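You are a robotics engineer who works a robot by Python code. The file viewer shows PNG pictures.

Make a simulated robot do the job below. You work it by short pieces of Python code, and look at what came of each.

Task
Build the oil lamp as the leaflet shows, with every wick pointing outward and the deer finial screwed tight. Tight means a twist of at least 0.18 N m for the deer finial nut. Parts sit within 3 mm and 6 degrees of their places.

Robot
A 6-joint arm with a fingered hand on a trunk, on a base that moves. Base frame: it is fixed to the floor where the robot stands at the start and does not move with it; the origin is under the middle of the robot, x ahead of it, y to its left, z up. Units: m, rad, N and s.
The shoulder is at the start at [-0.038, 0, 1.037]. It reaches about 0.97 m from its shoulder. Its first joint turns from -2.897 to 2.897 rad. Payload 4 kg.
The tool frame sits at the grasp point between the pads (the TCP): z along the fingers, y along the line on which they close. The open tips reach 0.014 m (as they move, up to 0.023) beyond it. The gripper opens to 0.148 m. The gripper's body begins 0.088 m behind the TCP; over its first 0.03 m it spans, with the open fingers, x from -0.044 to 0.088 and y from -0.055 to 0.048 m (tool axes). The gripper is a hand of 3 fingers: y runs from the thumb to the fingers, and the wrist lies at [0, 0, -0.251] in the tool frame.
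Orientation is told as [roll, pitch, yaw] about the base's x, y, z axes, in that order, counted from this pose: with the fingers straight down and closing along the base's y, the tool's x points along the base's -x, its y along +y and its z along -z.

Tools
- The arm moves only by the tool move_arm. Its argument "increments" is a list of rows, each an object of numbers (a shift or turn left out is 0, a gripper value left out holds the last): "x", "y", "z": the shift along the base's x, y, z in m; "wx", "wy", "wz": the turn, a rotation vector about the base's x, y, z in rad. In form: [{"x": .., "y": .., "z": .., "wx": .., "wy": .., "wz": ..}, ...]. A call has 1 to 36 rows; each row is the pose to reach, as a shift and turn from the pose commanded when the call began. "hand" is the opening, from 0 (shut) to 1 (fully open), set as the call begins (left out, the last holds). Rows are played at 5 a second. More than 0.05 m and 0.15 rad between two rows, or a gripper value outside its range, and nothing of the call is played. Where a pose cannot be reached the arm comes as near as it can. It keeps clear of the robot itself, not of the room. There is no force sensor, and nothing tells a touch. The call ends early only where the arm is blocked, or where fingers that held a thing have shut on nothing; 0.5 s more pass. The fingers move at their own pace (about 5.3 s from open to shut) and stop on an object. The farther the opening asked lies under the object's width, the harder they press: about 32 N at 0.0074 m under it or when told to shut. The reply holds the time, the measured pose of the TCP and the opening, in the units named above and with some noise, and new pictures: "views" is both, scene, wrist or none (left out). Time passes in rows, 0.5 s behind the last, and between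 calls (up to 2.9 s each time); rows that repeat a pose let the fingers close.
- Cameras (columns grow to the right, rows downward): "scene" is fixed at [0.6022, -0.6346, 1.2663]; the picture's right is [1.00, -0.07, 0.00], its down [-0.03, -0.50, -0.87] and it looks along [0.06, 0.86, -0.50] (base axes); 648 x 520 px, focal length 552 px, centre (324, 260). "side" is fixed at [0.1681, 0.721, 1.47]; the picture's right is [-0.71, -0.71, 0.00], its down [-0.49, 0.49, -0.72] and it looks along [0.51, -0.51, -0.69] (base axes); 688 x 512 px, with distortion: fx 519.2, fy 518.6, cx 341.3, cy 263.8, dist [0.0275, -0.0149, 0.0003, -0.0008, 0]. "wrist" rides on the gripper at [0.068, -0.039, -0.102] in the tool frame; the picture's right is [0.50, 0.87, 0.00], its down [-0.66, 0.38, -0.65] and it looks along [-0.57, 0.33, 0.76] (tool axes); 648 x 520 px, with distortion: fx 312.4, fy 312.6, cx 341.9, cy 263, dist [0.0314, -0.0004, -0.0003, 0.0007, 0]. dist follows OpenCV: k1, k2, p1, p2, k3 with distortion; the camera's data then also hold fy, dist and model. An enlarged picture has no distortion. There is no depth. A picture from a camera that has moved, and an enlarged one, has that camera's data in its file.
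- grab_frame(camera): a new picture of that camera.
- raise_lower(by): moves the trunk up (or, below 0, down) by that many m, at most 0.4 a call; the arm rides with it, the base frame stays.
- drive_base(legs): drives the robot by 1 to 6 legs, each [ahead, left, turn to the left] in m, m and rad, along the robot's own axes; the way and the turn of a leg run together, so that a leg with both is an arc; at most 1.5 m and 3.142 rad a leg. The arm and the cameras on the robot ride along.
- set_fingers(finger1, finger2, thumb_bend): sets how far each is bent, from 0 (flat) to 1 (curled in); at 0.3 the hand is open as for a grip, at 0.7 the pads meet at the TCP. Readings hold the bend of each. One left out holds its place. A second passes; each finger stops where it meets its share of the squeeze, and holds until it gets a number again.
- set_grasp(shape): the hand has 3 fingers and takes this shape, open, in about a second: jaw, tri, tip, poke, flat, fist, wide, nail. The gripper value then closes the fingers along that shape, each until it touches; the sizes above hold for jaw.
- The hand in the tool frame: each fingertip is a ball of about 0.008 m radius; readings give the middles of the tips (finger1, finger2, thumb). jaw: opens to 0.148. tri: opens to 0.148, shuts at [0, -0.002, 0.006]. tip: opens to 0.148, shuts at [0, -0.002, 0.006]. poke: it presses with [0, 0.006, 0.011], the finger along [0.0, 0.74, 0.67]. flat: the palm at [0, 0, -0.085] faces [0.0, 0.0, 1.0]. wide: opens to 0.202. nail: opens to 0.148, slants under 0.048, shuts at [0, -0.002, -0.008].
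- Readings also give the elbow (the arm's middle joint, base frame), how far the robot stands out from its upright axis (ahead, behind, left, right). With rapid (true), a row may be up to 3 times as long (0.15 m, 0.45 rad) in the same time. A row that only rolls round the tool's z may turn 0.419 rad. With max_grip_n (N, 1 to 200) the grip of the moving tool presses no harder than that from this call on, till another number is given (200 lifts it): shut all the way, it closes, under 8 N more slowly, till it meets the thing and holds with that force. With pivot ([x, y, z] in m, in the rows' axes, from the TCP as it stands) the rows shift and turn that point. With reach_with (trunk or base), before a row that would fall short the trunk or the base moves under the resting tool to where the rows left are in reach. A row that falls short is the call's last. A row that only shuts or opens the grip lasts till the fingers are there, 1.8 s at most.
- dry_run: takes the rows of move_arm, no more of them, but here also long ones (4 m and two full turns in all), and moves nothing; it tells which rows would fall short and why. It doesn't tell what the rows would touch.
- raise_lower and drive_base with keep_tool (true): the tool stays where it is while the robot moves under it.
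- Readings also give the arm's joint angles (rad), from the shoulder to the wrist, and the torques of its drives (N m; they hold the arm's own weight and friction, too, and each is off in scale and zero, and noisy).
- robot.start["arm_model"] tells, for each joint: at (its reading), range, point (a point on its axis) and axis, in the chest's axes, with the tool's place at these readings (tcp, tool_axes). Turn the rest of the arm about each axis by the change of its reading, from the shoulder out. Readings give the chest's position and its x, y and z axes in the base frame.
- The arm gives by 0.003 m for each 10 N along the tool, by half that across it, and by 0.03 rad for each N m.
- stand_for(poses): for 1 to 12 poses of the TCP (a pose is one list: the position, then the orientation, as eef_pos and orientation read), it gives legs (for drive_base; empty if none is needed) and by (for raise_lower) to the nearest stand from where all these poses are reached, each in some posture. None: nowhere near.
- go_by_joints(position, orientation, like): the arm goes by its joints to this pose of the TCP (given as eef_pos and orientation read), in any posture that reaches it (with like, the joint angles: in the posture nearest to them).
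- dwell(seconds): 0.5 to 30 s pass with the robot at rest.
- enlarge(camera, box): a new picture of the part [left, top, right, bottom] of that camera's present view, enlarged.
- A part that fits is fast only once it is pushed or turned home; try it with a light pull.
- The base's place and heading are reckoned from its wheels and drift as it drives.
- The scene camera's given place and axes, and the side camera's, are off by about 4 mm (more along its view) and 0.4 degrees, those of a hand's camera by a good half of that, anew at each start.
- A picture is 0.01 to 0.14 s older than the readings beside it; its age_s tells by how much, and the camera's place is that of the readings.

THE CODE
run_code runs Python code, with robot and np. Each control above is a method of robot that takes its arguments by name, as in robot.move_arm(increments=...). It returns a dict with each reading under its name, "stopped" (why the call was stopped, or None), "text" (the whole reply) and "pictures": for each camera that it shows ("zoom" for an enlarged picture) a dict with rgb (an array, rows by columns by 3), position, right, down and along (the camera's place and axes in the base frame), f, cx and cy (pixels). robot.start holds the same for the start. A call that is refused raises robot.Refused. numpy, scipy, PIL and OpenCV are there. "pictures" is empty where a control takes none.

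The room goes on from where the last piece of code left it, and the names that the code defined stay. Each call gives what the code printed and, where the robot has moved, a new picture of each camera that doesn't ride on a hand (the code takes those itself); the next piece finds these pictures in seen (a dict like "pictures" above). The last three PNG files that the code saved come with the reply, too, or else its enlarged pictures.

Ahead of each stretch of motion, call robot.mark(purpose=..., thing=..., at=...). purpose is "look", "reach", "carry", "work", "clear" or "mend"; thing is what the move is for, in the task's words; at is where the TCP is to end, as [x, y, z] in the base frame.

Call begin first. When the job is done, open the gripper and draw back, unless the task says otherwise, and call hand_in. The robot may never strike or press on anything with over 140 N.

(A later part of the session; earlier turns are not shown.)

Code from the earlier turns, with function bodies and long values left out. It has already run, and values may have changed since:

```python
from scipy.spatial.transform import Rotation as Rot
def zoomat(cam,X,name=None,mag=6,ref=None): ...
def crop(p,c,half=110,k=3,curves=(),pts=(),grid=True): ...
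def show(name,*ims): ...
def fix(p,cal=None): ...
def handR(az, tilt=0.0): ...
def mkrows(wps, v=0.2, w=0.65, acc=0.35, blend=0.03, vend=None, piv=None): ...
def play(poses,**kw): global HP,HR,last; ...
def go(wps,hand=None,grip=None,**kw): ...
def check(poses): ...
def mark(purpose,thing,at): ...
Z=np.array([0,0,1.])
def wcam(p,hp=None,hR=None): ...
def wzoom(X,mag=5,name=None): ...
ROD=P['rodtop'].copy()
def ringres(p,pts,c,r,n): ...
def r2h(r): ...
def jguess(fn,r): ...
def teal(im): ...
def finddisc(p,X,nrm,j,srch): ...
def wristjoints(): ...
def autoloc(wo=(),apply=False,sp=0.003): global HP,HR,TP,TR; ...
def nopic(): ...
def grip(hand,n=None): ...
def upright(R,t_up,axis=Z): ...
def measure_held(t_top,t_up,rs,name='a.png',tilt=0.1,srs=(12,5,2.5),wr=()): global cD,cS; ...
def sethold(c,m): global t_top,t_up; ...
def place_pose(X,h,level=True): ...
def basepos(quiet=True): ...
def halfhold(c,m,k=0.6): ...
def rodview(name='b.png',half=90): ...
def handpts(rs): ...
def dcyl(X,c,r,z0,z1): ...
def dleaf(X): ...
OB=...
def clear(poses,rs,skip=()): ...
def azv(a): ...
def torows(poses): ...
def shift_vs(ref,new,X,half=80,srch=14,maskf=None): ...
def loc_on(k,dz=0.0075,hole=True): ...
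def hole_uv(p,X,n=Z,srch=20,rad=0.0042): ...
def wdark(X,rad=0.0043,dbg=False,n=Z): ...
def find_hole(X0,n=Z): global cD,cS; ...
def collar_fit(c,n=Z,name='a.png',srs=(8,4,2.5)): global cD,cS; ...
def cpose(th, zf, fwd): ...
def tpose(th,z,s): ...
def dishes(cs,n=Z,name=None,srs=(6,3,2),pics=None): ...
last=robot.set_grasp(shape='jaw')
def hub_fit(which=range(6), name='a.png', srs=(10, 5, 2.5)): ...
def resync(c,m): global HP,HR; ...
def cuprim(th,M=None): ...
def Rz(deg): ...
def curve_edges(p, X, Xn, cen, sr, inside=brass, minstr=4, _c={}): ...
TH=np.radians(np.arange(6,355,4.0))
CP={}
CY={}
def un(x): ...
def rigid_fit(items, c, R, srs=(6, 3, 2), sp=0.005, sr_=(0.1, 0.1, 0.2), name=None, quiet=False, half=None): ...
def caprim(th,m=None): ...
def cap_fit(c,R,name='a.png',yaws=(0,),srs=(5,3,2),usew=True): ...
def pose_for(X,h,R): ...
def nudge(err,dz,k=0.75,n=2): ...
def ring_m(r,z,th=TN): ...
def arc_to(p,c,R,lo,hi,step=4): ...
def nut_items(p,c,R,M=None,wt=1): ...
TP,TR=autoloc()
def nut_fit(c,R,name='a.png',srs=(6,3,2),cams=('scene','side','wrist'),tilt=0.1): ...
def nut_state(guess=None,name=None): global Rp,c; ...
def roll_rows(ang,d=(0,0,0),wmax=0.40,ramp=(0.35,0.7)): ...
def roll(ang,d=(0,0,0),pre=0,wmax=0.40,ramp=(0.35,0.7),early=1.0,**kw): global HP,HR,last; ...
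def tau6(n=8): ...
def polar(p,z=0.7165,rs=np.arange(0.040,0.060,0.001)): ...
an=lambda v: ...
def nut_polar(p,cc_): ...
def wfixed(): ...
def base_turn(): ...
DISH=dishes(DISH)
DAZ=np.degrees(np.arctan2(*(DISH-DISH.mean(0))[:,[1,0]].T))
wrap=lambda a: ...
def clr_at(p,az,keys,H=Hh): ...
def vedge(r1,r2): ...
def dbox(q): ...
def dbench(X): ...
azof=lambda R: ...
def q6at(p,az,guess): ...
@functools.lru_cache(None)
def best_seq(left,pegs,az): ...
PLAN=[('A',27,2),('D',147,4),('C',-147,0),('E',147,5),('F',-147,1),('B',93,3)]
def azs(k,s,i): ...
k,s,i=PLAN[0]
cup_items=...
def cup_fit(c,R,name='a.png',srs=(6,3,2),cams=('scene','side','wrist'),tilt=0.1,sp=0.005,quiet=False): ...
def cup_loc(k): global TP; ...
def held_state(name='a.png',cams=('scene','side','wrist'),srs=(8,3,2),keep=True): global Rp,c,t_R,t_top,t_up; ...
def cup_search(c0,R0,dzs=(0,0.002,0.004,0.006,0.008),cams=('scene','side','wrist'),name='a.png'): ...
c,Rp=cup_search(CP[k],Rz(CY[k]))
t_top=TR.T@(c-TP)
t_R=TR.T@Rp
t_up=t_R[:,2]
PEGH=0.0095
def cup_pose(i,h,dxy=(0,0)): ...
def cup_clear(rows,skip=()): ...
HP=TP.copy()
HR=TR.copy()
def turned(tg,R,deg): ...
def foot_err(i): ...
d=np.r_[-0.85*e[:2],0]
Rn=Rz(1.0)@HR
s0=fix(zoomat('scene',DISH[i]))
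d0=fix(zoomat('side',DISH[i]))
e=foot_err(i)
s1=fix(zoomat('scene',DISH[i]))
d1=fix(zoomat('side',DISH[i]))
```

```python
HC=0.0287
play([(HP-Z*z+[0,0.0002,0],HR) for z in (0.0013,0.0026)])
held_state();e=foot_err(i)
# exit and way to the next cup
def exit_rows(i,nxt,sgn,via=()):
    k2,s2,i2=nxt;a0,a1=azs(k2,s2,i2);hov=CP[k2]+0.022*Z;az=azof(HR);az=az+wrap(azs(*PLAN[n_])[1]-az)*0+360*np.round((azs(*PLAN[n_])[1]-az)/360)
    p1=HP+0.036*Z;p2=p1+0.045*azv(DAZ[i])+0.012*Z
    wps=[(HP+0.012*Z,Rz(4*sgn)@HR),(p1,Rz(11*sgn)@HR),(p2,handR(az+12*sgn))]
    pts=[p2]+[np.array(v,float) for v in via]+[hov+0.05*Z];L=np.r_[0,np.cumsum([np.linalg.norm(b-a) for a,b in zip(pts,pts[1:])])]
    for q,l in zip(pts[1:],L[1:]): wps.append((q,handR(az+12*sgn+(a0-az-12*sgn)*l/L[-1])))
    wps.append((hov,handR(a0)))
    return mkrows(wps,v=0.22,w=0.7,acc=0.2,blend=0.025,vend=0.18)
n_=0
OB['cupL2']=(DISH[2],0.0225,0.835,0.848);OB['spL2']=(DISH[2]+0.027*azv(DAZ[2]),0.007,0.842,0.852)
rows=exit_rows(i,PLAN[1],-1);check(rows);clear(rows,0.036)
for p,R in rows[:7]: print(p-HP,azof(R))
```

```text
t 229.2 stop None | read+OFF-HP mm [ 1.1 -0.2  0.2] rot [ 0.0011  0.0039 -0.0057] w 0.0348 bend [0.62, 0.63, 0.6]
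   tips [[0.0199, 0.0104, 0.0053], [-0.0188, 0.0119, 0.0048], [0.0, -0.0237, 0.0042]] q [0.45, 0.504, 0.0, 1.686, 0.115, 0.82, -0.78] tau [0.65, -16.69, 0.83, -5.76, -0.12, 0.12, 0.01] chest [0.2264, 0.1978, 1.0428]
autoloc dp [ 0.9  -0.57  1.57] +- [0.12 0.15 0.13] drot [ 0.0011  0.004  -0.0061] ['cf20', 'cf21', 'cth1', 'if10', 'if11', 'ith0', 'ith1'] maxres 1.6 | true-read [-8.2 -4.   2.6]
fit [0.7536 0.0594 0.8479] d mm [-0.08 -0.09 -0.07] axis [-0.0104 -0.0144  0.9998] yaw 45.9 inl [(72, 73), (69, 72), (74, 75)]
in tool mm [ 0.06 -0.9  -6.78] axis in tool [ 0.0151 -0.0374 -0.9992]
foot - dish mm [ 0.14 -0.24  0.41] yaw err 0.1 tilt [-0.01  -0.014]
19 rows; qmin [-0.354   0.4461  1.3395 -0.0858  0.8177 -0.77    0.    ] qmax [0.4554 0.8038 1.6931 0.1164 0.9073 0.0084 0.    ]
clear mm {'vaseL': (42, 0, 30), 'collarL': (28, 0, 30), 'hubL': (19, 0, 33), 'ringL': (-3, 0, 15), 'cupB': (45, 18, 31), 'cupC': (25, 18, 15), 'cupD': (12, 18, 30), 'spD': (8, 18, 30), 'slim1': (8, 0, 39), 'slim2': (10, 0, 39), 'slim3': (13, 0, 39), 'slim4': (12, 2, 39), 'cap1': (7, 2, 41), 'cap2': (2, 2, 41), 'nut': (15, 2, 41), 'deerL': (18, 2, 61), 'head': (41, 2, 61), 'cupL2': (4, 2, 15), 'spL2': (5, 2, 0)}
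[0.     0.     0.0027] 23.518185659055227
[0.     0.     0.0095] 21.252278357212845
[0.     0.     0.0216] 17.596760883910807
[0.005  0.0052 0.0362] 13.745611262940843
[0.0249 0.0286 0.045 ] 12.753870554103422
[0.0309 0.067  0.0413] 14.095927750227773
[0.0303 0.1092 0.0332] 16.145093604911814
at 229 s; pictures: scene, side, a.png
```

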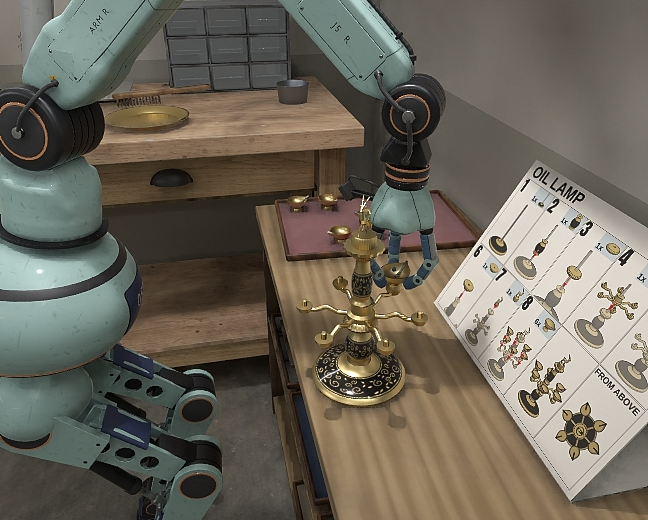

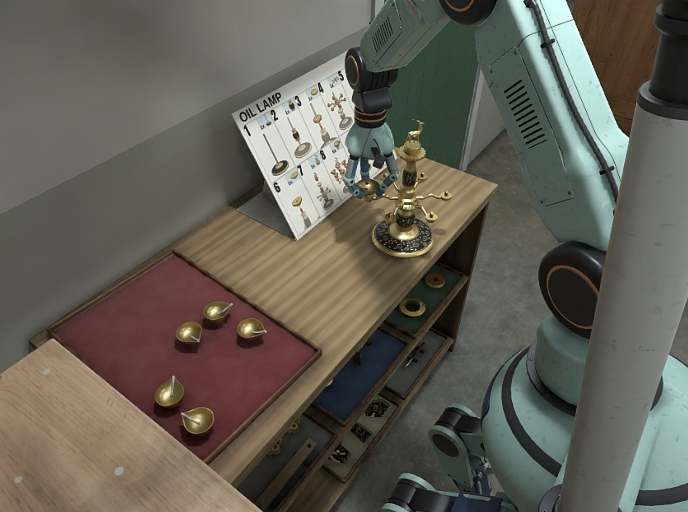

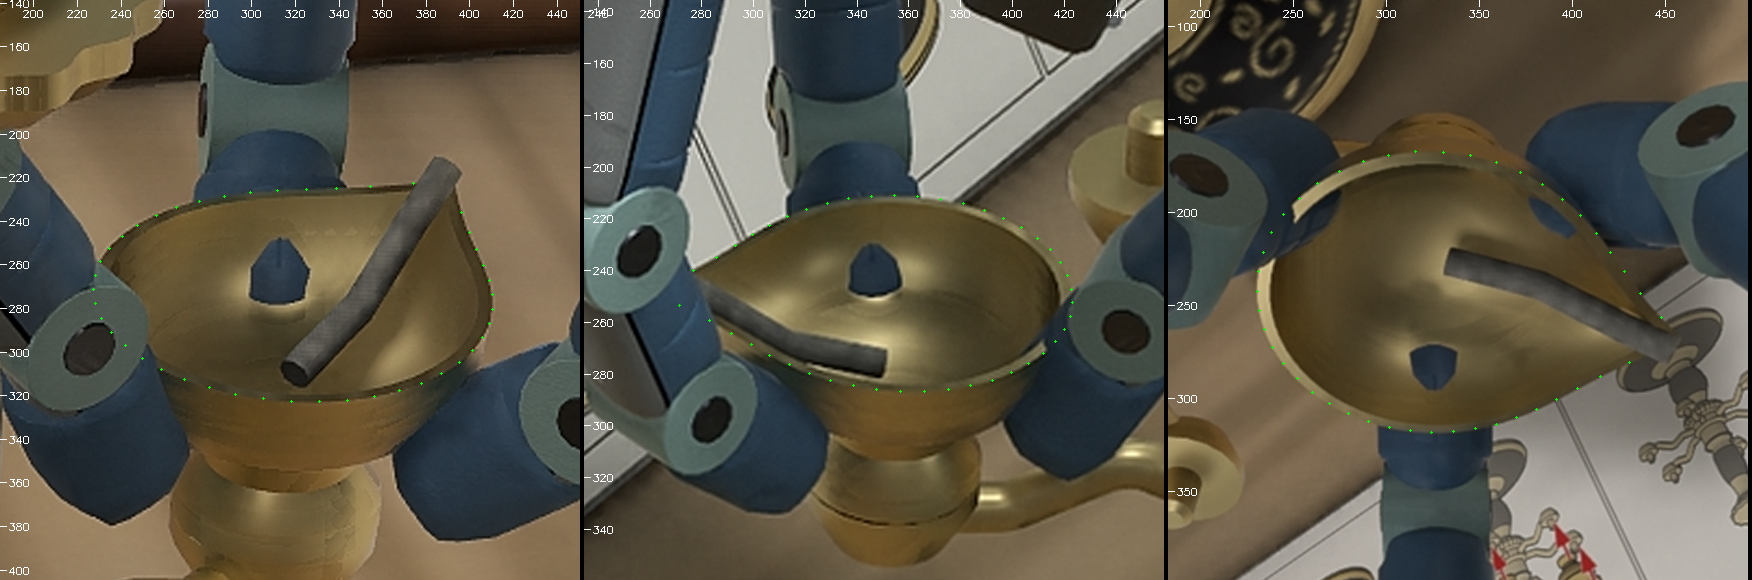

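```python
OB.pop('ringL',None)
for j in range(6):
    OB['peg%d'%j]=(DISH[j],0.004,0.81,0.8285);OB['dish%d'%j]=(DISH[j],0.012,0.809,0.819)
    for m,rr_ in enumerate((0.03,0.038,0.046,0.054,0.062)): OB['arm%d%d'%(j,m)]=(ROD+rr_*azv(DAZ[j]),0.004,0.81,0.826)
def exit_rows(n,via=(),end=None):
    k,s,i=PLAN[n];sgn=-1 if s in (27,147) else 1
    az=azof(HR);az=az+360*np.round((azs(*PLAN[n])[1]-az)/360)
    cen=np.r_[(c-TP)[:2]*0.6,0]
    rot=float(np.clip(abs(wrap(DAZ[i]-az-{27:60,147:180,-147:180,93:60}[s]))-27,3,13))*sgn
    p1=HP+cen+(c[2]-TP[2]+0.026)*Z;p2=p1+0.045*azv(DAZ[i])+0.014*Z
    wps=[(HP+cen+0.010*Z,Rz(0.6*rot)@HR),(p1,Rz(rot)@HR),(p2,handR(az+rot))]
    if n+1<len(PLAN):
        a0=azs(*PLAN[n+1])[0];hov=CP[PLAN[n+1][0]]+0.022*Z;pts=[p2]+[np.array(v,float) for v in via]+[hov+0.05*Z]
    else: a0=az+rot;pts=[p2,np.array(end,float)]
    L=np.r_[0,np.cumsum([np.linalg.norm(b-a) for a,b in zip(pts,pts[1:])])]
    for q,l in zip(pts[1:],L[1:]): wps.append((q,handR(az+rot+(a0-az-rot)*l/L[-1])))
    if n+1<len(PLAN): wps.append((hov,handR(a0)))
    return mkrows(wps,v=0.22,w=0.7,acc=0.2,blend=0.025,vend=0.18)
def clear(poses,rs,skip=(),lim=0.02):
    H=handpts(rs if np.ndim(rs) else [rs]*3);best={};prev=(HP,HR)
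    for i,(p,R) in enumerate(poses):
        for u in (0.33,0.66,1):
            X=(prev[0]+H[:,:3]@prev[1].T)*(1-u)+u*(p+H[:,:3]@R.T)
            D={k:dcyl(X,*o) for k,o in OB.items() if k not in skip};D['leaf']=dleaf(X);D['bench']=dbench(X)
            for k,d in D.items():
                d=d-H[:,3];j=d.argmin()
                if k not in best or d[j]<best[k][0]: best[k]=(d[j],i,j)
        prev=(p,R)
    print('clear mm',{k:(round(v[0]*1000,1),v[1],int(v[2])) for k,v in best.items() if v[0]<lim}.__repr__().replace('np.float64',''));return min(v[0] for v in best.values())
mark('clear','oil cup',HP+0.045*azv(DAZ[i])+0.047*Z)
grip(r2h(0.0355))
autoloc();c,Rp=cup_fit(DISH[i]+HC*Z,Rz(DAZ[i]),name='b.png');e=foot_err(i)
HP=TP.copy();HR=TR.copy()
rows=exit_rows(0);check(rows);m=clear(rows,[np.hypot(*t[:2]) for t in last['fingertips']])
if m>0.002 and abs(e[2])<0.0006 and abs(wrap(an(Rp[:,0])-DAZ[i]))<2.5:
    mark('reach','oil cup',CP[PLAN[1][0]]+0.002*Z)
    play(rows)
    k,s,i=PLAN[1];az0,az1=azs(k,s,i);cup_loc(k)
    cup_fit(DISH[2]+HC*Z,Rz(DAZ[2]),name='a.png',cams=('scene',))
```

```text
t 230.6 stop None | read+OFF-HP mm [ 1.  -0.2  0.3] rot [ 0.0011  0.0039 -0.0057] w 0.0551 bend [0.55, 0.55, 0.55]
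   tips [[0.0304, 0.0174, 0.0061], [-0.0302, 0.018, 0.0055], [-0.0009, -0.0352, 0.0059]] q [0.45, 0.503, 0.0, 1.686, 0.115, 0.82, -0.78] tau [0.69, -17.04, 0.78, -5.72, -0.11, 0.08, 0.03] chest [0.2263, 0.1978, 1.0428]
autoloc dp [ 0.72 -0.29  1.4 ] +- [0.17 0.19 0.17] drot [ 0.0012  0.0041 -0.0062] ['cf20', 'cf21', 'if10', 'if11', 'ith0', 'ith1'] maxres 0.9 | true-read [-8.3 -3.8  2.3]
fit [0.7537 0.0598 0.8476] d mm [-0.11 -0.19  0.12] axis [-0.0023  0.0006  1.    ] yaw 46.2 inl [(85, 85), (80, 82), (82, 83)]
foot - dish mm [-0.05 -0.21  0.12] yaw err 0.4 tilt [-0.002  0.001]
19 rows; qmin [-0.3539  0.4472  1.3391 -0.0858  0.8233 -0.7633  0.    ] qmax [0.4549 0.804  1.6852 0.1182 0.909  0.0083 0.    ]
clear mm {'hubL': ((19.8), 0, 32), 'cupD': ((11.0), 18, 0), 'spD': ((7.9), 18, 30), 'slim1': ((8.0), 0, 39), 'slim2': ((10.3), 0, 39), 'slim3': ((12.7), 0, 39), 'slim4': ((12.8), 0, 41), 'cap1': ((8.9), 2, 41), 'cap2': ((4.6), 2, 41), 'nut': ((17.9), 2, 42), 'deerL': ((17.9), 2, 61), 'cupL2': ((3.7), 2, 0), 'spL2': ((2.7), 3, 0), 'dish2': ((18.9), 0, 15), 'arm20': ((13.2), 0, 30), 'arm21': ((8.1), 0, 30), 'arm22': ((5.2), 0, 30), 'arm23': ((5.5), 0, 30), 'arm24': ((8.7), 0, 30)}
t 234.6 stop None | read+OFF-HP mm [ 1.1  2.6 -2.8] rot [-0.0032 -0.0044  0.0035] w 0.0554 bend [0.55, 0.55, 0.55]
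   tips [[0.0304, 0.0174, 0.0061], [-0.0319, 0.0176, 0.0058], [-0.0009, -0.0352, 0.0059]] q [-0.356, 0.812, 0.0, 1.332, -0.093, 0.827, 0.012] tau [-2.37, -20.2, 0.78, -5.58, -0.06, -0.06, 0.01] chest [0.2264, 0.1978, 1.0428]
autoloc dp [ 0.63 -0.3  -0.97] +- [0.11 0.1  0.12] drot [-0.0032 -0.0039  0.0032] ['cf20', 'cf21', 'cth0', 'cth1', 'if10', 'if11', 'ith0', 'ith1'] maxres 2.9 | true-read [-8.5 -6.6  3. ]
wrist says mm [-0.42  0.13  0.88]
hand - cup mm [ 0.84 -0.37 20.59]
fit [0.7537 0.0599 0.8475] d mm [-0.09 -0.09  0.04] axis [-0.0003 -0.001   1.    ] yaw 46.0 inl [(86, 87)]
at 235 s; pictures: scene, side, b.png, a.png
```

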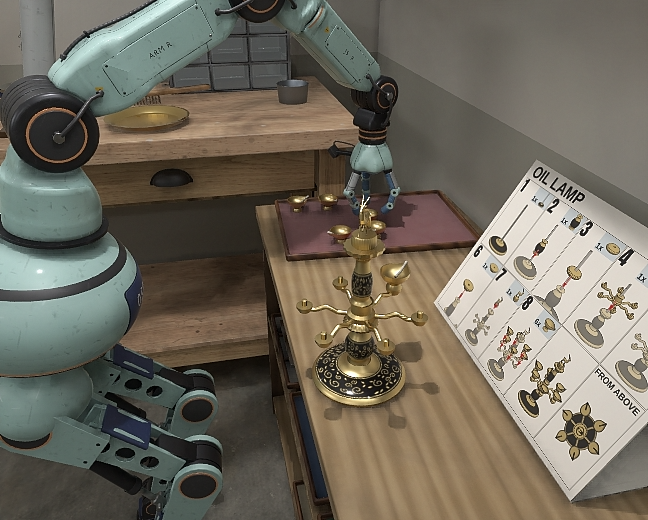

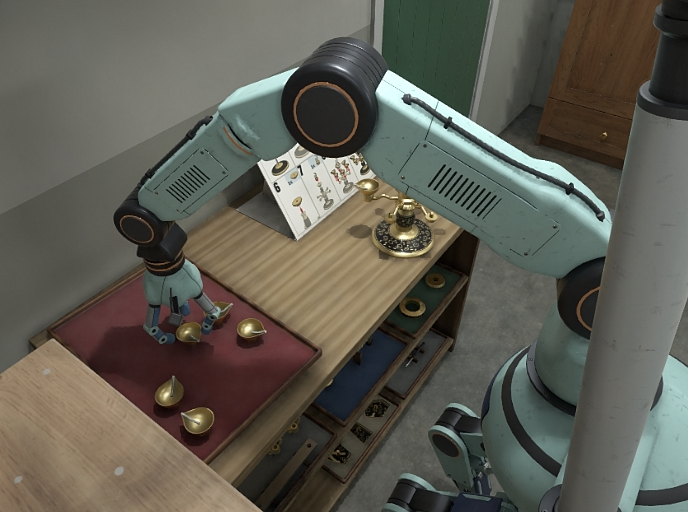

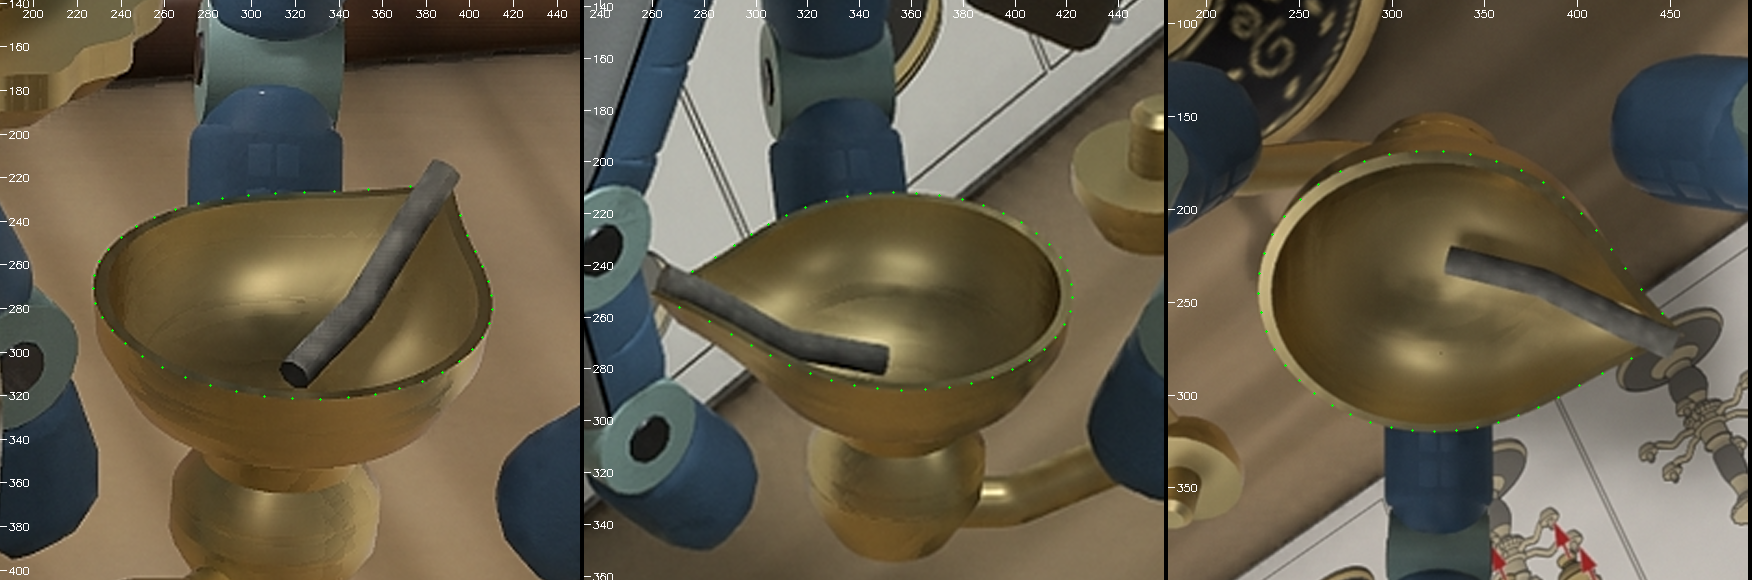

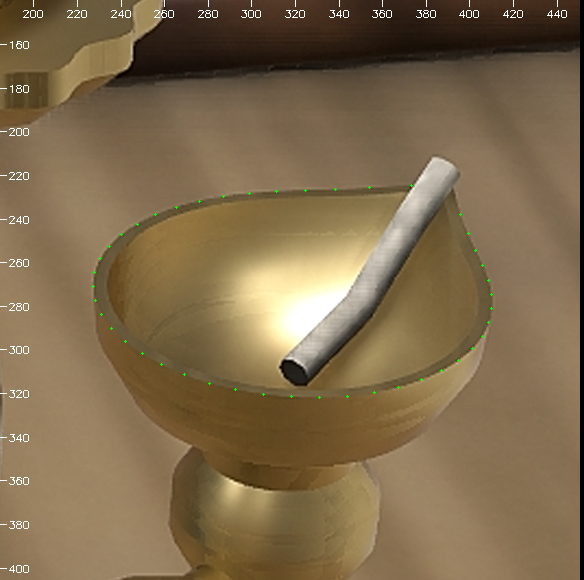

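```python
def tips_in_cup():
    o=[]
    for t in last['fingertips']:
        v=Rp.T@(TP+TR@np.array(t)-c);o.append((round(float(np.hypot(*v[:2]))*1000,1),round(float(v[2])*1000,1),round(float(an(v)))))
    print('tips in cup (r,z,az)',o)
def pick(k,az0,cams=('scene','side','wrist'),dz=0.0):
    global HP,c,Rp,t_top,t_R,t_up
    HP=HP+np.array([0.55,0.55,0.8])*(TP-HP)
    go([(CP[k]+dz*Z,handR(az0))],v=0.06,acc=0.15,vend=0.08)
    cup_loc(k)
    if not(np.hypot(*(TP-CP[k])[:2])<0.0022 and -0.0025<TP[2]-CP[k][2]-dz<0.0025): print('NOT closed');return
    grip(0,6)
    autoloc();c,Rp=cup_search(CP[k],Rz(CY[k]),cams=cams)
    t_top=TR.T@(c-TP);t_R=TR.T@Rp;t_up=t_R[:,2];print('in tool mm',np.round(t_top*1000,2));tips_in_cup()
pick(k,az0,cams=('side','wrist'))
```

```text
t 236.0 stop None | read+OFF-HP mm [-0.9  2.4 -3.1] rot [-0.0032 -0.0044  0.0035] w 0.0554 bend [0.55, 0.55, 0.55]
   tips [[0.0304, 0.0174, 0.0061], [-0.0319, 0.0176, 0.0058], [-0.0009, -0.0352, 0.0059]] q [-0.354, 0.848, 0.0, 1.33, -0.096, 0.792, 0.016] tau [-2.25, -20.63, 0.66, -5.55, -0.1, -0.12, 0.01] chest [0.2263, 0.1978, 1.0428]
autoloc dp [-0.83 -0.32 -1.06] +- [0.11 0.1  0.12] drot [-0.0031 -0.004   0.0031] ['cf20', 'cf21', 'cth0', 'cth1', 'if10', 'if11', 'ith0', 'ith1'] maxres 2.7 | true-read [-7.9 -6.4  3.2]
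wrist says mm [-0.5   0.16  0.8 ]
hand - cup mm [-0.58 -0.4  -1.46]
t 237.7 stop None | read+OFF-HP mm [-0.8  2.4 -3.1] rot [-0.0032 -0.0044  0.0035] w 0.0331 bend [0.62, 0.62, 0.61]
   tips [[0.0192, 0.0106, 0.0055], [-0.0203, 0.0122, 0.0049], [0.0004, -0.0206, 0.006]] q [-0.354, 0.848, 0.0, 1.33, -0.096, 0.791, 0.016] tau [-2.49, -20.67, 0.8, -5.68, -0.11, -0.01, 0.04] chest [0.2264, 0.1978, 1.0428]
autoloc dp [-0.87 -0.34 -1.11] +- [0.15 0.11 0.16] drot [-0.0032 -0.004   0.0032] ['cf20', 'cf21', 'cth0', 'if10', 'if11', 'ith0', 'ith1'] maxres 3.6 | true-read [-8.1 -6.4  3.2]
fit [0.78   0.5007 0.7419] d mm [-0.03  0.01  0.05] axis [ 0.0453 -0.0001  0.999 ] yaw 176.6 inl [(58, 60), (80, 81)]
in tool mm [-0.29  1.75 -5.73]
tips in cup (r,z,az) [(21.3, -11.4, -80), (23.0, -9.6, 154), (21.9, -12.6, 35)]
at 238 s; pictures: scene, side, a.png
```

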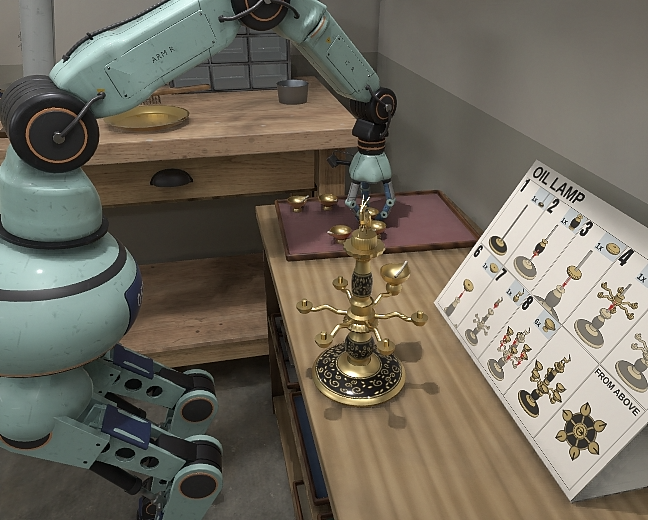

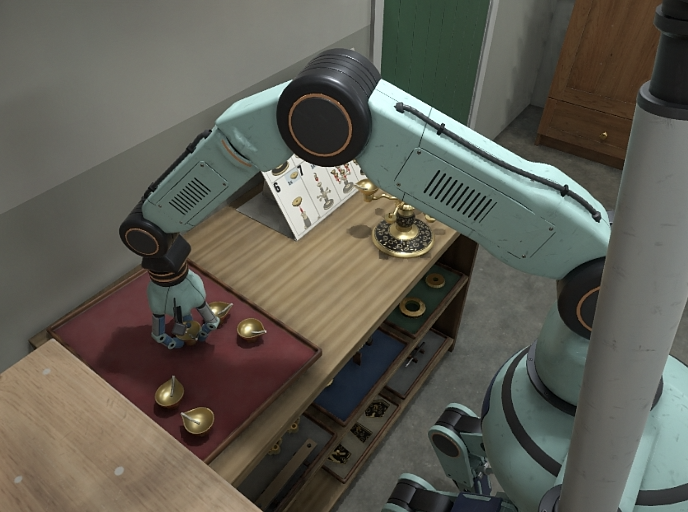

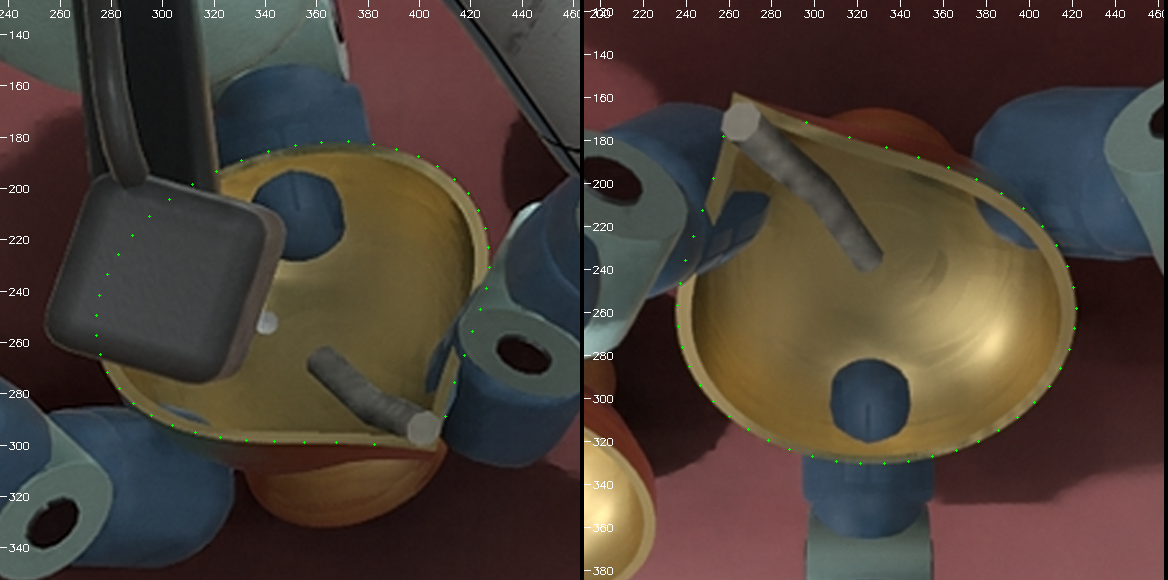

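```python
def carry_rows(n,via=(),appr=None,lev=0.8,ff=(0,0,0)):
    k,s,i=PLAN[n];sgn=-1 if s in (27,147) else 1;a0,a1=azs(k,s,i)
    Rfull=Rz(DAZ[i]+1.0*sgn)@t_R.T;Rv=handR(azof(Rfull));Rl=Rot.from_rotvec(lev*Rot.from_matrix(Rfull@Rv.T).as_rotvec()).as_matrix()@Rv
    tg=DISH[i]+(PEGH+0.005)*Z-Rl@(t_top-HC*t_up)+np.array(ff)
    p2,R2=turned(tg+0.007*Z,Rl,5*sgn);p1,R1=turned(tg+0.045*azv(DAZ[i] if appr is None else appr)+0.026*Z,Rl,8*sgn)
    pts=[HP+0.055*Z]+[np.array(v,float) for v in via]+[p1];L=np.r_[0,np.cumsum([np.linalg.norm(b-a) for a,b in zip(pts,pts[1:])])]
    b0=azof(HR);b0+=360*np.round((a0-b0)/360);b1=azof(R1);b1+=360*np.round((a1-b1)/360)
    wps=[(q,handR(b0+(b1-b0)*l/L[-1])) for q,l in zip(pts[:-1],L[:-1])]+[(p1,R1),(p2,R2),(tg,Rl)]
    return mkrows(wps,v=0.2,w=0.7,acc=0.22,blend=0.03,vend=0.12)
def cup_clear(rows,skip=()):
    best={}
    pts=np.vstack([cuprim(TH[::4]),[[0.034,0,0.002]],ring_m(0.012,-HC)[0][::8],ring_m(0.018,-0.011)[0][::8]]);prev=(HP,HR)
    for j,(p,R) in enumerate(rows):
        for u in (0.33,0.66,1):
            Y=t_top+pts@t_R.T;X=u*(p+Y@R.T)+(1-u)*(prev[0]+Y@prev[1].T)
            for kk,o in OB.items():
                if kk in skip: continue
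                d=dcyl(X,*o).min()
                if kk not in best or d<best[kk][0]: best[kk]=(d,j)
        prev=(p,R)
    print('cup clear',{kk:(round(v[0]*1000),v[1]) for kk,v in best.items() if v[0]<0.02});return min(v[0] for v in best.values())
OB.pop('cup'+k,None);OB.pop('sp'+k,None)
HP=TP.copy();HR=TR.copy()
rows=carry_rows(1,via=[(0.62,0.17,0.895)],appr=125);check(rows);m=min(clear(rows,0.023),cup_clear(rows))
if m>0.003:
    mark('carry','oil cup',DISH[i]+0.023*Z)
    play(rows);held_state();e=foot_err(i)
```

```text
22 rows; qmin [-0.3528  0.0666  1.3409 -0.0944  0.568  -1.0152  0.    ] qmax [0.6472 0.8321 2.2699 0.2215 0.8468 0.0132 0.    ]
clear mm {'cupC': ((19.5), 0, 18), 'slim1': ((19.7), 21, 23), 'slim2': ((20.0), 21, 24), 'slim4': ((17.7), 21, 24), 'cap1': ((13.1), 21, 26), 'cap2': ((8.0), 21, 26), 'peg4': ((19.5), 21, 0), 'arm43': ((17.7), 21, 15), 'arm44': ((17.0), 21, 15)}
cup clear {'cupC': (19, 0), 'peg4': (9, 21), 'dish4': (14, 21), 'arm43': (14, 21), 'arm44': (8, 21)}
t 242.4 stop None | read+OFF-HP mm [-0.4  0.8  2.5] rot [ 0.0065  0.0034 -0.0023] w 0.0318 bend [0.62, 0.62, 0.62]
   tips [[0.0202, 0.0123, 0.0048], [-0.0203, 0.0122, 0.0049], [0.0004, -0.0206, 0.006]] q [0.648, 0.229, 0.0, 2.162, 0.222, 0.579, -1.011] tau [1.07, -12.58, 0.73, -5.1, 0.02, -0.04, -0.02] chest [0.2264, 0.1978, 1.0428]
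autoloc dp [-0.14  1.85  2.75] +- [0.1  0.14 0.1 ] drot [ 0.0065  0.0038 -0.0031] ['cf20', 'cf21', 'cth0', 'cth1', 'if10', 'if11', 'ith0', 'ith1'] maxres 1.5 | true-read [-7.7 -2.6  1.4]
fit [0.6189 0.0237 0.8645] d mm [ 0.94  0.46 -0.24] axis [ 0.0292 -0.0048  0.9996] yaw 163.2 inl [(49, 61), (18, 57), (31, 45)]
in tool mm [-0.18  2.78 -5.46] axis in tool [-0.0306  0.0562 -0.998 ]
foot - dish mm [ 0.26  2.33 17.02] yaw err -2.6 tilt [ 0.029 -0.005]
at 242 s; pictures: scene, side, a.png
```

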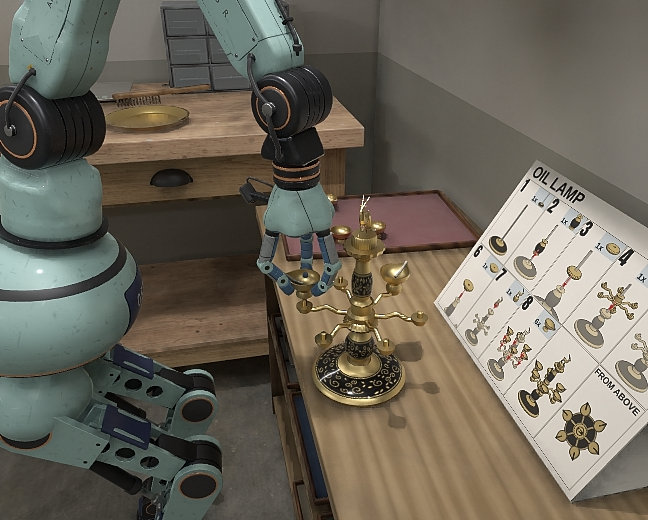

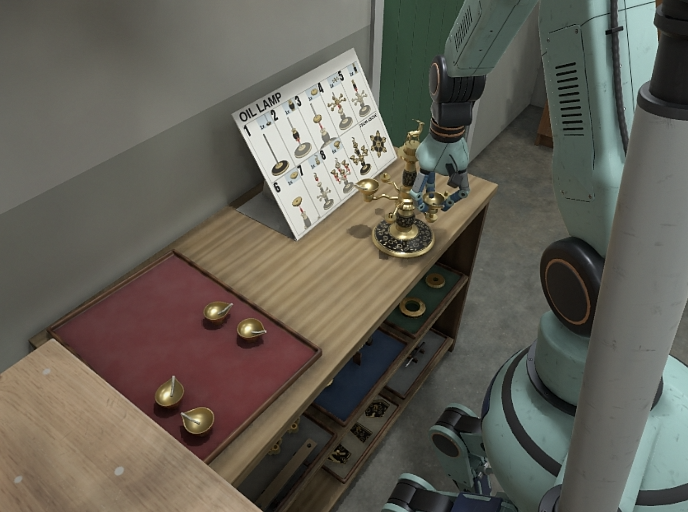

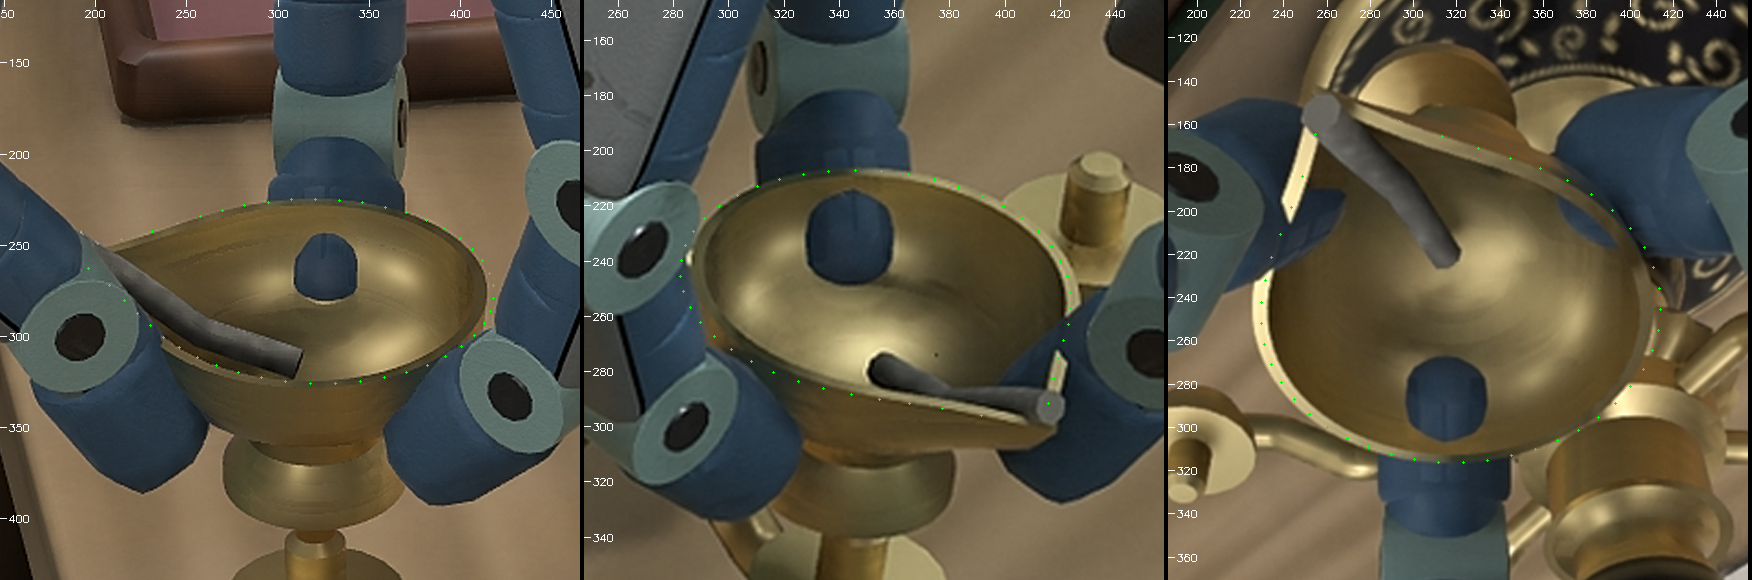

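```python
def cup_fit2(c0,R0,name='a.png',cams=('scene','side','wrist'),foot=True,ntry=8):
    ps=[(wcam(wzoom(c0,1.6),TP,TR) if cam=='wrist' else fix(zoomat(cam,c0-0.008*Z))) for cam in cams];it=sum([cup_items(p) for p in ps],[])
    rg=np.random.default_rng(0);res=[]
    for j in range(ntry):
        d=rg.normal(0,0.001,3)*(j>0);o=rigid_fit(it,c0+d,Rz(rg.normal(0,2)*(j>0))@R0,srs=(8,5,3,2),sr_=(0.1,0.1,0.2),quiet=True);res.append(o)
    b=max(res,key=lambda o:o[2])
    if foot: it=it+[(p,*ring_m(0.0118,-HC+0.0003,arc_to(p,b[0],b[1],0,80)),1) for p,cam in zip(ps,cams) if cam!='wrist']
    return rigid_fit(it,b[0],b[1],srs=(4,3,2),sr_=(0.1,0.1,0.2),name=name)[:2]
def held_state(name='a.png',cams=('scene','side','wrist'),keep=True,foot=True):
    global c,Rp,t_top,t_up,t_R
    autoloc();c,Rp=cup_fit2(TP+TR@t_top,TR@t_R,name=name,cams=cams,foot=foot)
    print('in tool mm',np.round(TR.T@(c-TP)*1000,2),'axis in tool',TR.T@Rp[:,2])
    if keep: t_top=TR.T@(c-TP);t_R=TR.T@Rp;t_up=t_R[:,2]
    if not name: nopic()
held_state();e=foot_err(i)
```

```text
autoloc dp [-0.14  1.84  2.74] +- [0.1  0.14 0.1 ] drot [ 0.0065  0.0038 -0.0031] ['cf20', 'cf21', 'cth0', 'cth1', 'if10', 'if11', 'ith0', 'ith1'] maxres 1.5 | true-read [-7.7 -2.6  1.4]
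fit [0.618  0.0231 0.8645] d mm [ 0.01 -0.03 -0.1 ] axis [ 0.005  -0.0169  0.9998] yaw 163.5 inl [(72, 75), (59, 77), (75, 80), (3, 39), (27, 31)]
in tool mm [-0.4   1.77 -5.53] axis in tool [-0.0335  0.0294 -0.999 ]
foot - dish mm [ 0.08  2.12 17.05] yaw err -2.4 tilt [ 0.005 -0.017]
at 242 s; pictures: a.png
```

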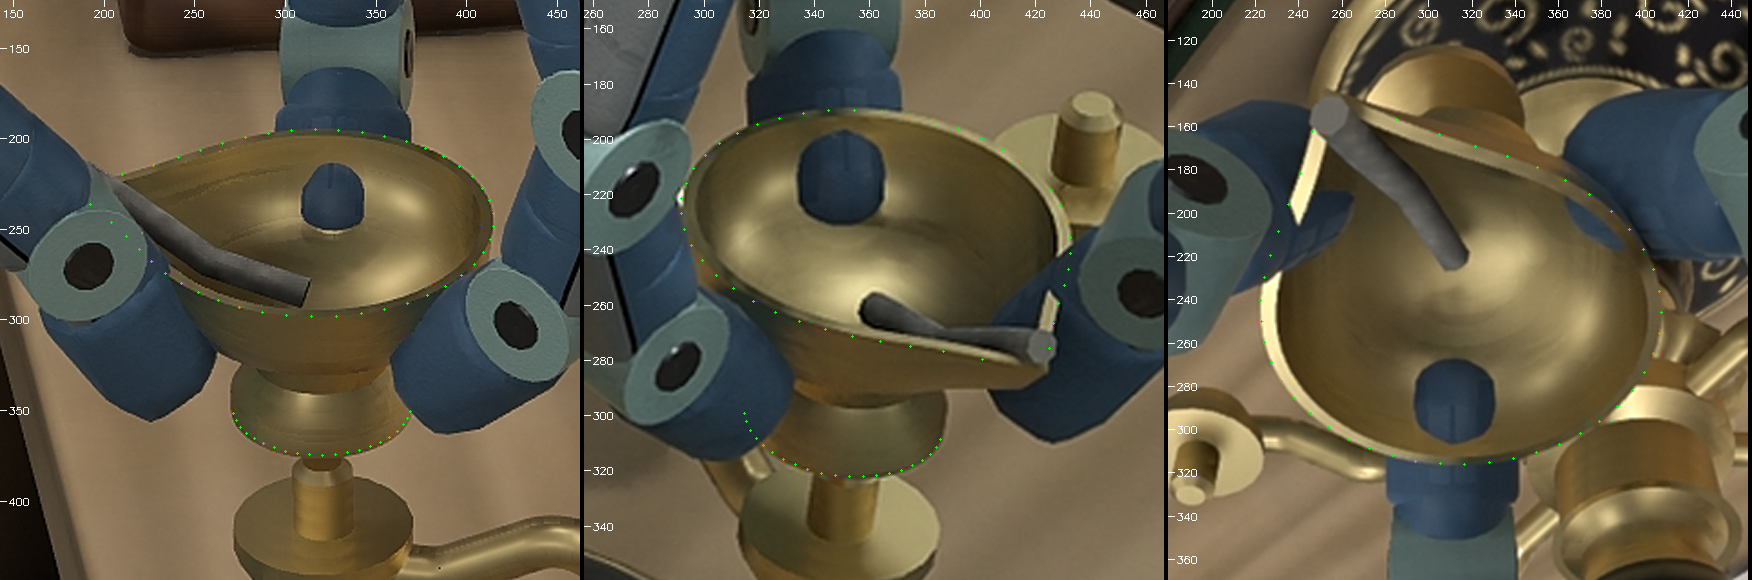

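```python
def cup_fit2(c0,R0,name='a.png',cams=('scene','side','wrist'),foot=True,ntry=8):
    ps=[(wcam(wzoom(c0,1.6),TP,TR) if cam=='wrist' else fix(zoomat(cam,c0-0.008*Z))) for cam in cams];it=sum([cup_items(p) for p in ps],[])
    rg=np.random.default_rng(0);res=[]
    for j in range(ntry):
        d=rg.normal(0,0.001,3)*(j>0);o=rigid_fit(it,c0+d,Rz(rg.normal(0,2)*(j>0))@R0,srs=(8,5,3,2),sr_=(0.1,0.1,0.2),quiet=True);res.append(o)
    b=max(res,key=lambda o:o[2])
    if foot: it=it+[(p,*ring_m(0.0119,-HC,arc_to(p,b[0],b[1],0,80)),1) for p,cam in zip(ps,cams) if cam!='wrist']
    return rigid_fit(it,b[0],b[1],srs=(4,3,2),sr_=(0.1,0.1,0.2),name=name)[:2]
def step_in(e,zs,k,yawk=0.8):
    d=np.r_[-k*e[:2],0];dy=-yawk*wrap(an(Rp[:,0])-DAZ[i]);ft=HR@(t_top-HC*t_up);ps=[]
    for j,z in enumerate(zs):
        u=min(1,(j+1)/(2 if len(zs)==2 else 1.5));R=Rz(dy*u);ps.append((HP+d*u-Z*z+ft-R@ft,R@HR))
    play(ps)
def seat(cams=('scene','side','wrist')):
    global e
    h=e[2]-PEGH-0.002;step_in(e,(h/2,h),0.7)
    held_state(name=None,cams=cams);e=foot_err(i)
    if np.hypot(*e[:2])>0.0017: print('HOLD: offset');return False
    h=e[2]-0.0045;step_in(e,np.array((0.1,0.3,0.6,1.0))*h,0.7)
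    held_state(name='a.png',cams=cams);e=foot_err(i)
    if np.hypot(*e[:2])>0.0012 or e[2]>0.0065 or Rp[2,2]<0.997: print('HOLD: not in');return False
    h=e[2]+0.0004;step_in(e,(h/2,h),0.3)
    held_state(name='a.png',cams=cams);e=foot_err(i);return True
held_state(name=None);e=foot_err(i)
seat()
```

```text
autoloc dp [-0.14  1.85  2.74] +- [0.1  0.14 0.1 ] drot [ 0.0065  0.0039 -0.0031] ['cf20', 'cf21', 'cth0', 'cth1', 'if10', 'if11', 'ith0', 'ith1'] maxres 1.5 | true-read [-7.7 -2.6  1.4]
fit [0.618  0.0231 0.8646] d mm [ 0.01 -0.02 -0.05] axis [ 0.0035 -0.0163  0.9999] yaw 163.3 inl [(72, 75), (71, 77), (72, 80), (39, 40), (30, 34)]
in tool mm [-0.46  1.77 -5.55] axis in tool [-0.0324  0.0281 -0.9991]
foot - dish mm [ 0.14  2.04 17.07] yaw err -2.5 tilt [ 0.003 -0.016]
t 243.3 stop None | read+OFF-HP mm [0.  0.7 0.8] rot [0.0063 0.0014 0.0005] w 0.0317 bend [0.62, 0.62, 0.62]
   tips [[0.0202, 0.0123, 0.0048], [-0.0203, 0.0122, 0.0049], [0.0004, -0.0206, 0.006]] q [0.649, 0.246, 0.0, 2.164, 0.232, 0.564, -1.065] tau [0.87, -12.68, 0.58, -4.88, -0.08, 0.07, -0.01] chest [0.2264, 0.1977, 1.0428]
autoloc dp [0.06 1.61 1.74] +- [0.1  0.14 0.1 ] drot [ 0.0062  0.002  -0.0004] ['cf20', 'cf21', 'cth0', 'cth1', 'if10', 'if11', 'ith0', 'ith1'] maxres 1.2 | true-read [-8.  -2.7  2.2]
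fit [0.6181 0.0216 0.8578] d mm [ 0.01 -0.02 -0.06] axis [ 0.0043 -0.0067  1.    ] yaw 165.7 inl [(71, 73), (64, 64), (75, 81), (35, 39), (30, 30)]
in tool mm [-0.29  1.81 -5.36] axis in tool [-0.0247  0.0338 -0.9991]
foot - dish mm [ 0.2   0.28 10.31] yaw err -0.1 tilt [ 0.004 -0.007]
t 244.5 stop None | read+OFF-HP mm [0.6 0.3 0.8] rot [0.0056 0.0055 0.    ] w 0.0318 bend [0.62, 0.62, 0.62]
   tips [[0.0202, 0.0123, 0.0048], [-0.0203, 0.0122, 0.0049], [0.0004, -0.0206, 0.006]] q [0.649, 0.26, 0.0, 2.164, 0.237, 0.55, -1.072] tau [0.07, -12.43, 0.99, -5.42, -0.12, -0.07, 0.08] chest [0.2263, 0.1978, 1.0428]
autoloc dp [0.63 0.81 1.72] +- [0.09 0.14 0.11] drot [ 0.0057  0.0055 -0.0005] ['cf20', 'cf21', 'cth0', 'cth1', 'if10', 'if11', 'ith0', 'ith1'] maxres 1.1 | true-read [-7.9 -3.1  2.1]
fit [0.6184 0.0208 0.8522] d mm [ 0.01 -0.03 -0.05] axis [ 0.0116 -0.0067  0.9999] yaw 166.1 inl [(71, 72), (60, 64), (74, 79), (41, 41), (32, 32)]
in tool mm [-0.07  1.75 -5.57] axis in tool [-0.0267  0.0372 -0.999 ]
foot - dish mm [ 0.29 -0.53  4.68] yaw err 0.3 tilt [ 0.012 -0.007]
t 245.2 stop None | read+OFF-HP mm [ 0.6 -0.5  0.7] rot [0.0051 0.0042 0.0081] w 0.0317 bend [0.62, 0.63, 0.62]
   tips [[0.0202, 0.0123, 0.0048], [-0.0192, 0.0115, 0.0056], [0.0004, -0.0206, 0.006]] q [0.648, 0.272, 0.0, 2.166, 0.241, 0.536, -1.075] tau [0.17, -12.63, 0.77, -4.6, 0.03, -0.11, 0.03] chest [0.2262, 0.1978, 1.0428]
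autoloc dp [0.98 0.72 1.47] +- [0.09 0.14 0.11] drot [0.0052 0.0041 0.0076] ['cf20', 'cf21', 'cth0', 'cth1', 'if10', 'if11', 'ith0', 'ith1'] maxres 1.2 | true-read [-7.6 -2.5  2. ]
fit [0.6183 0.021  0.8475] d mm [ 0.   -0.01 -0.02] axis [ 0.0048 -0.0025  1.    ] yaw 166.4 inl [(72, 74), (63, 67), (76, 81), (15, 22), (17, 27)]
in tool mm [ 0.22  1.51 -6.29] axis in tool [-0.0211  0.0336 -0.9992]
foot - dish mm [ 0.38 -0.4   0.06] yaw err 0.6 tilt [ 0.005 -0.003]
at 245 s; pictures: scene, side, a.png
```

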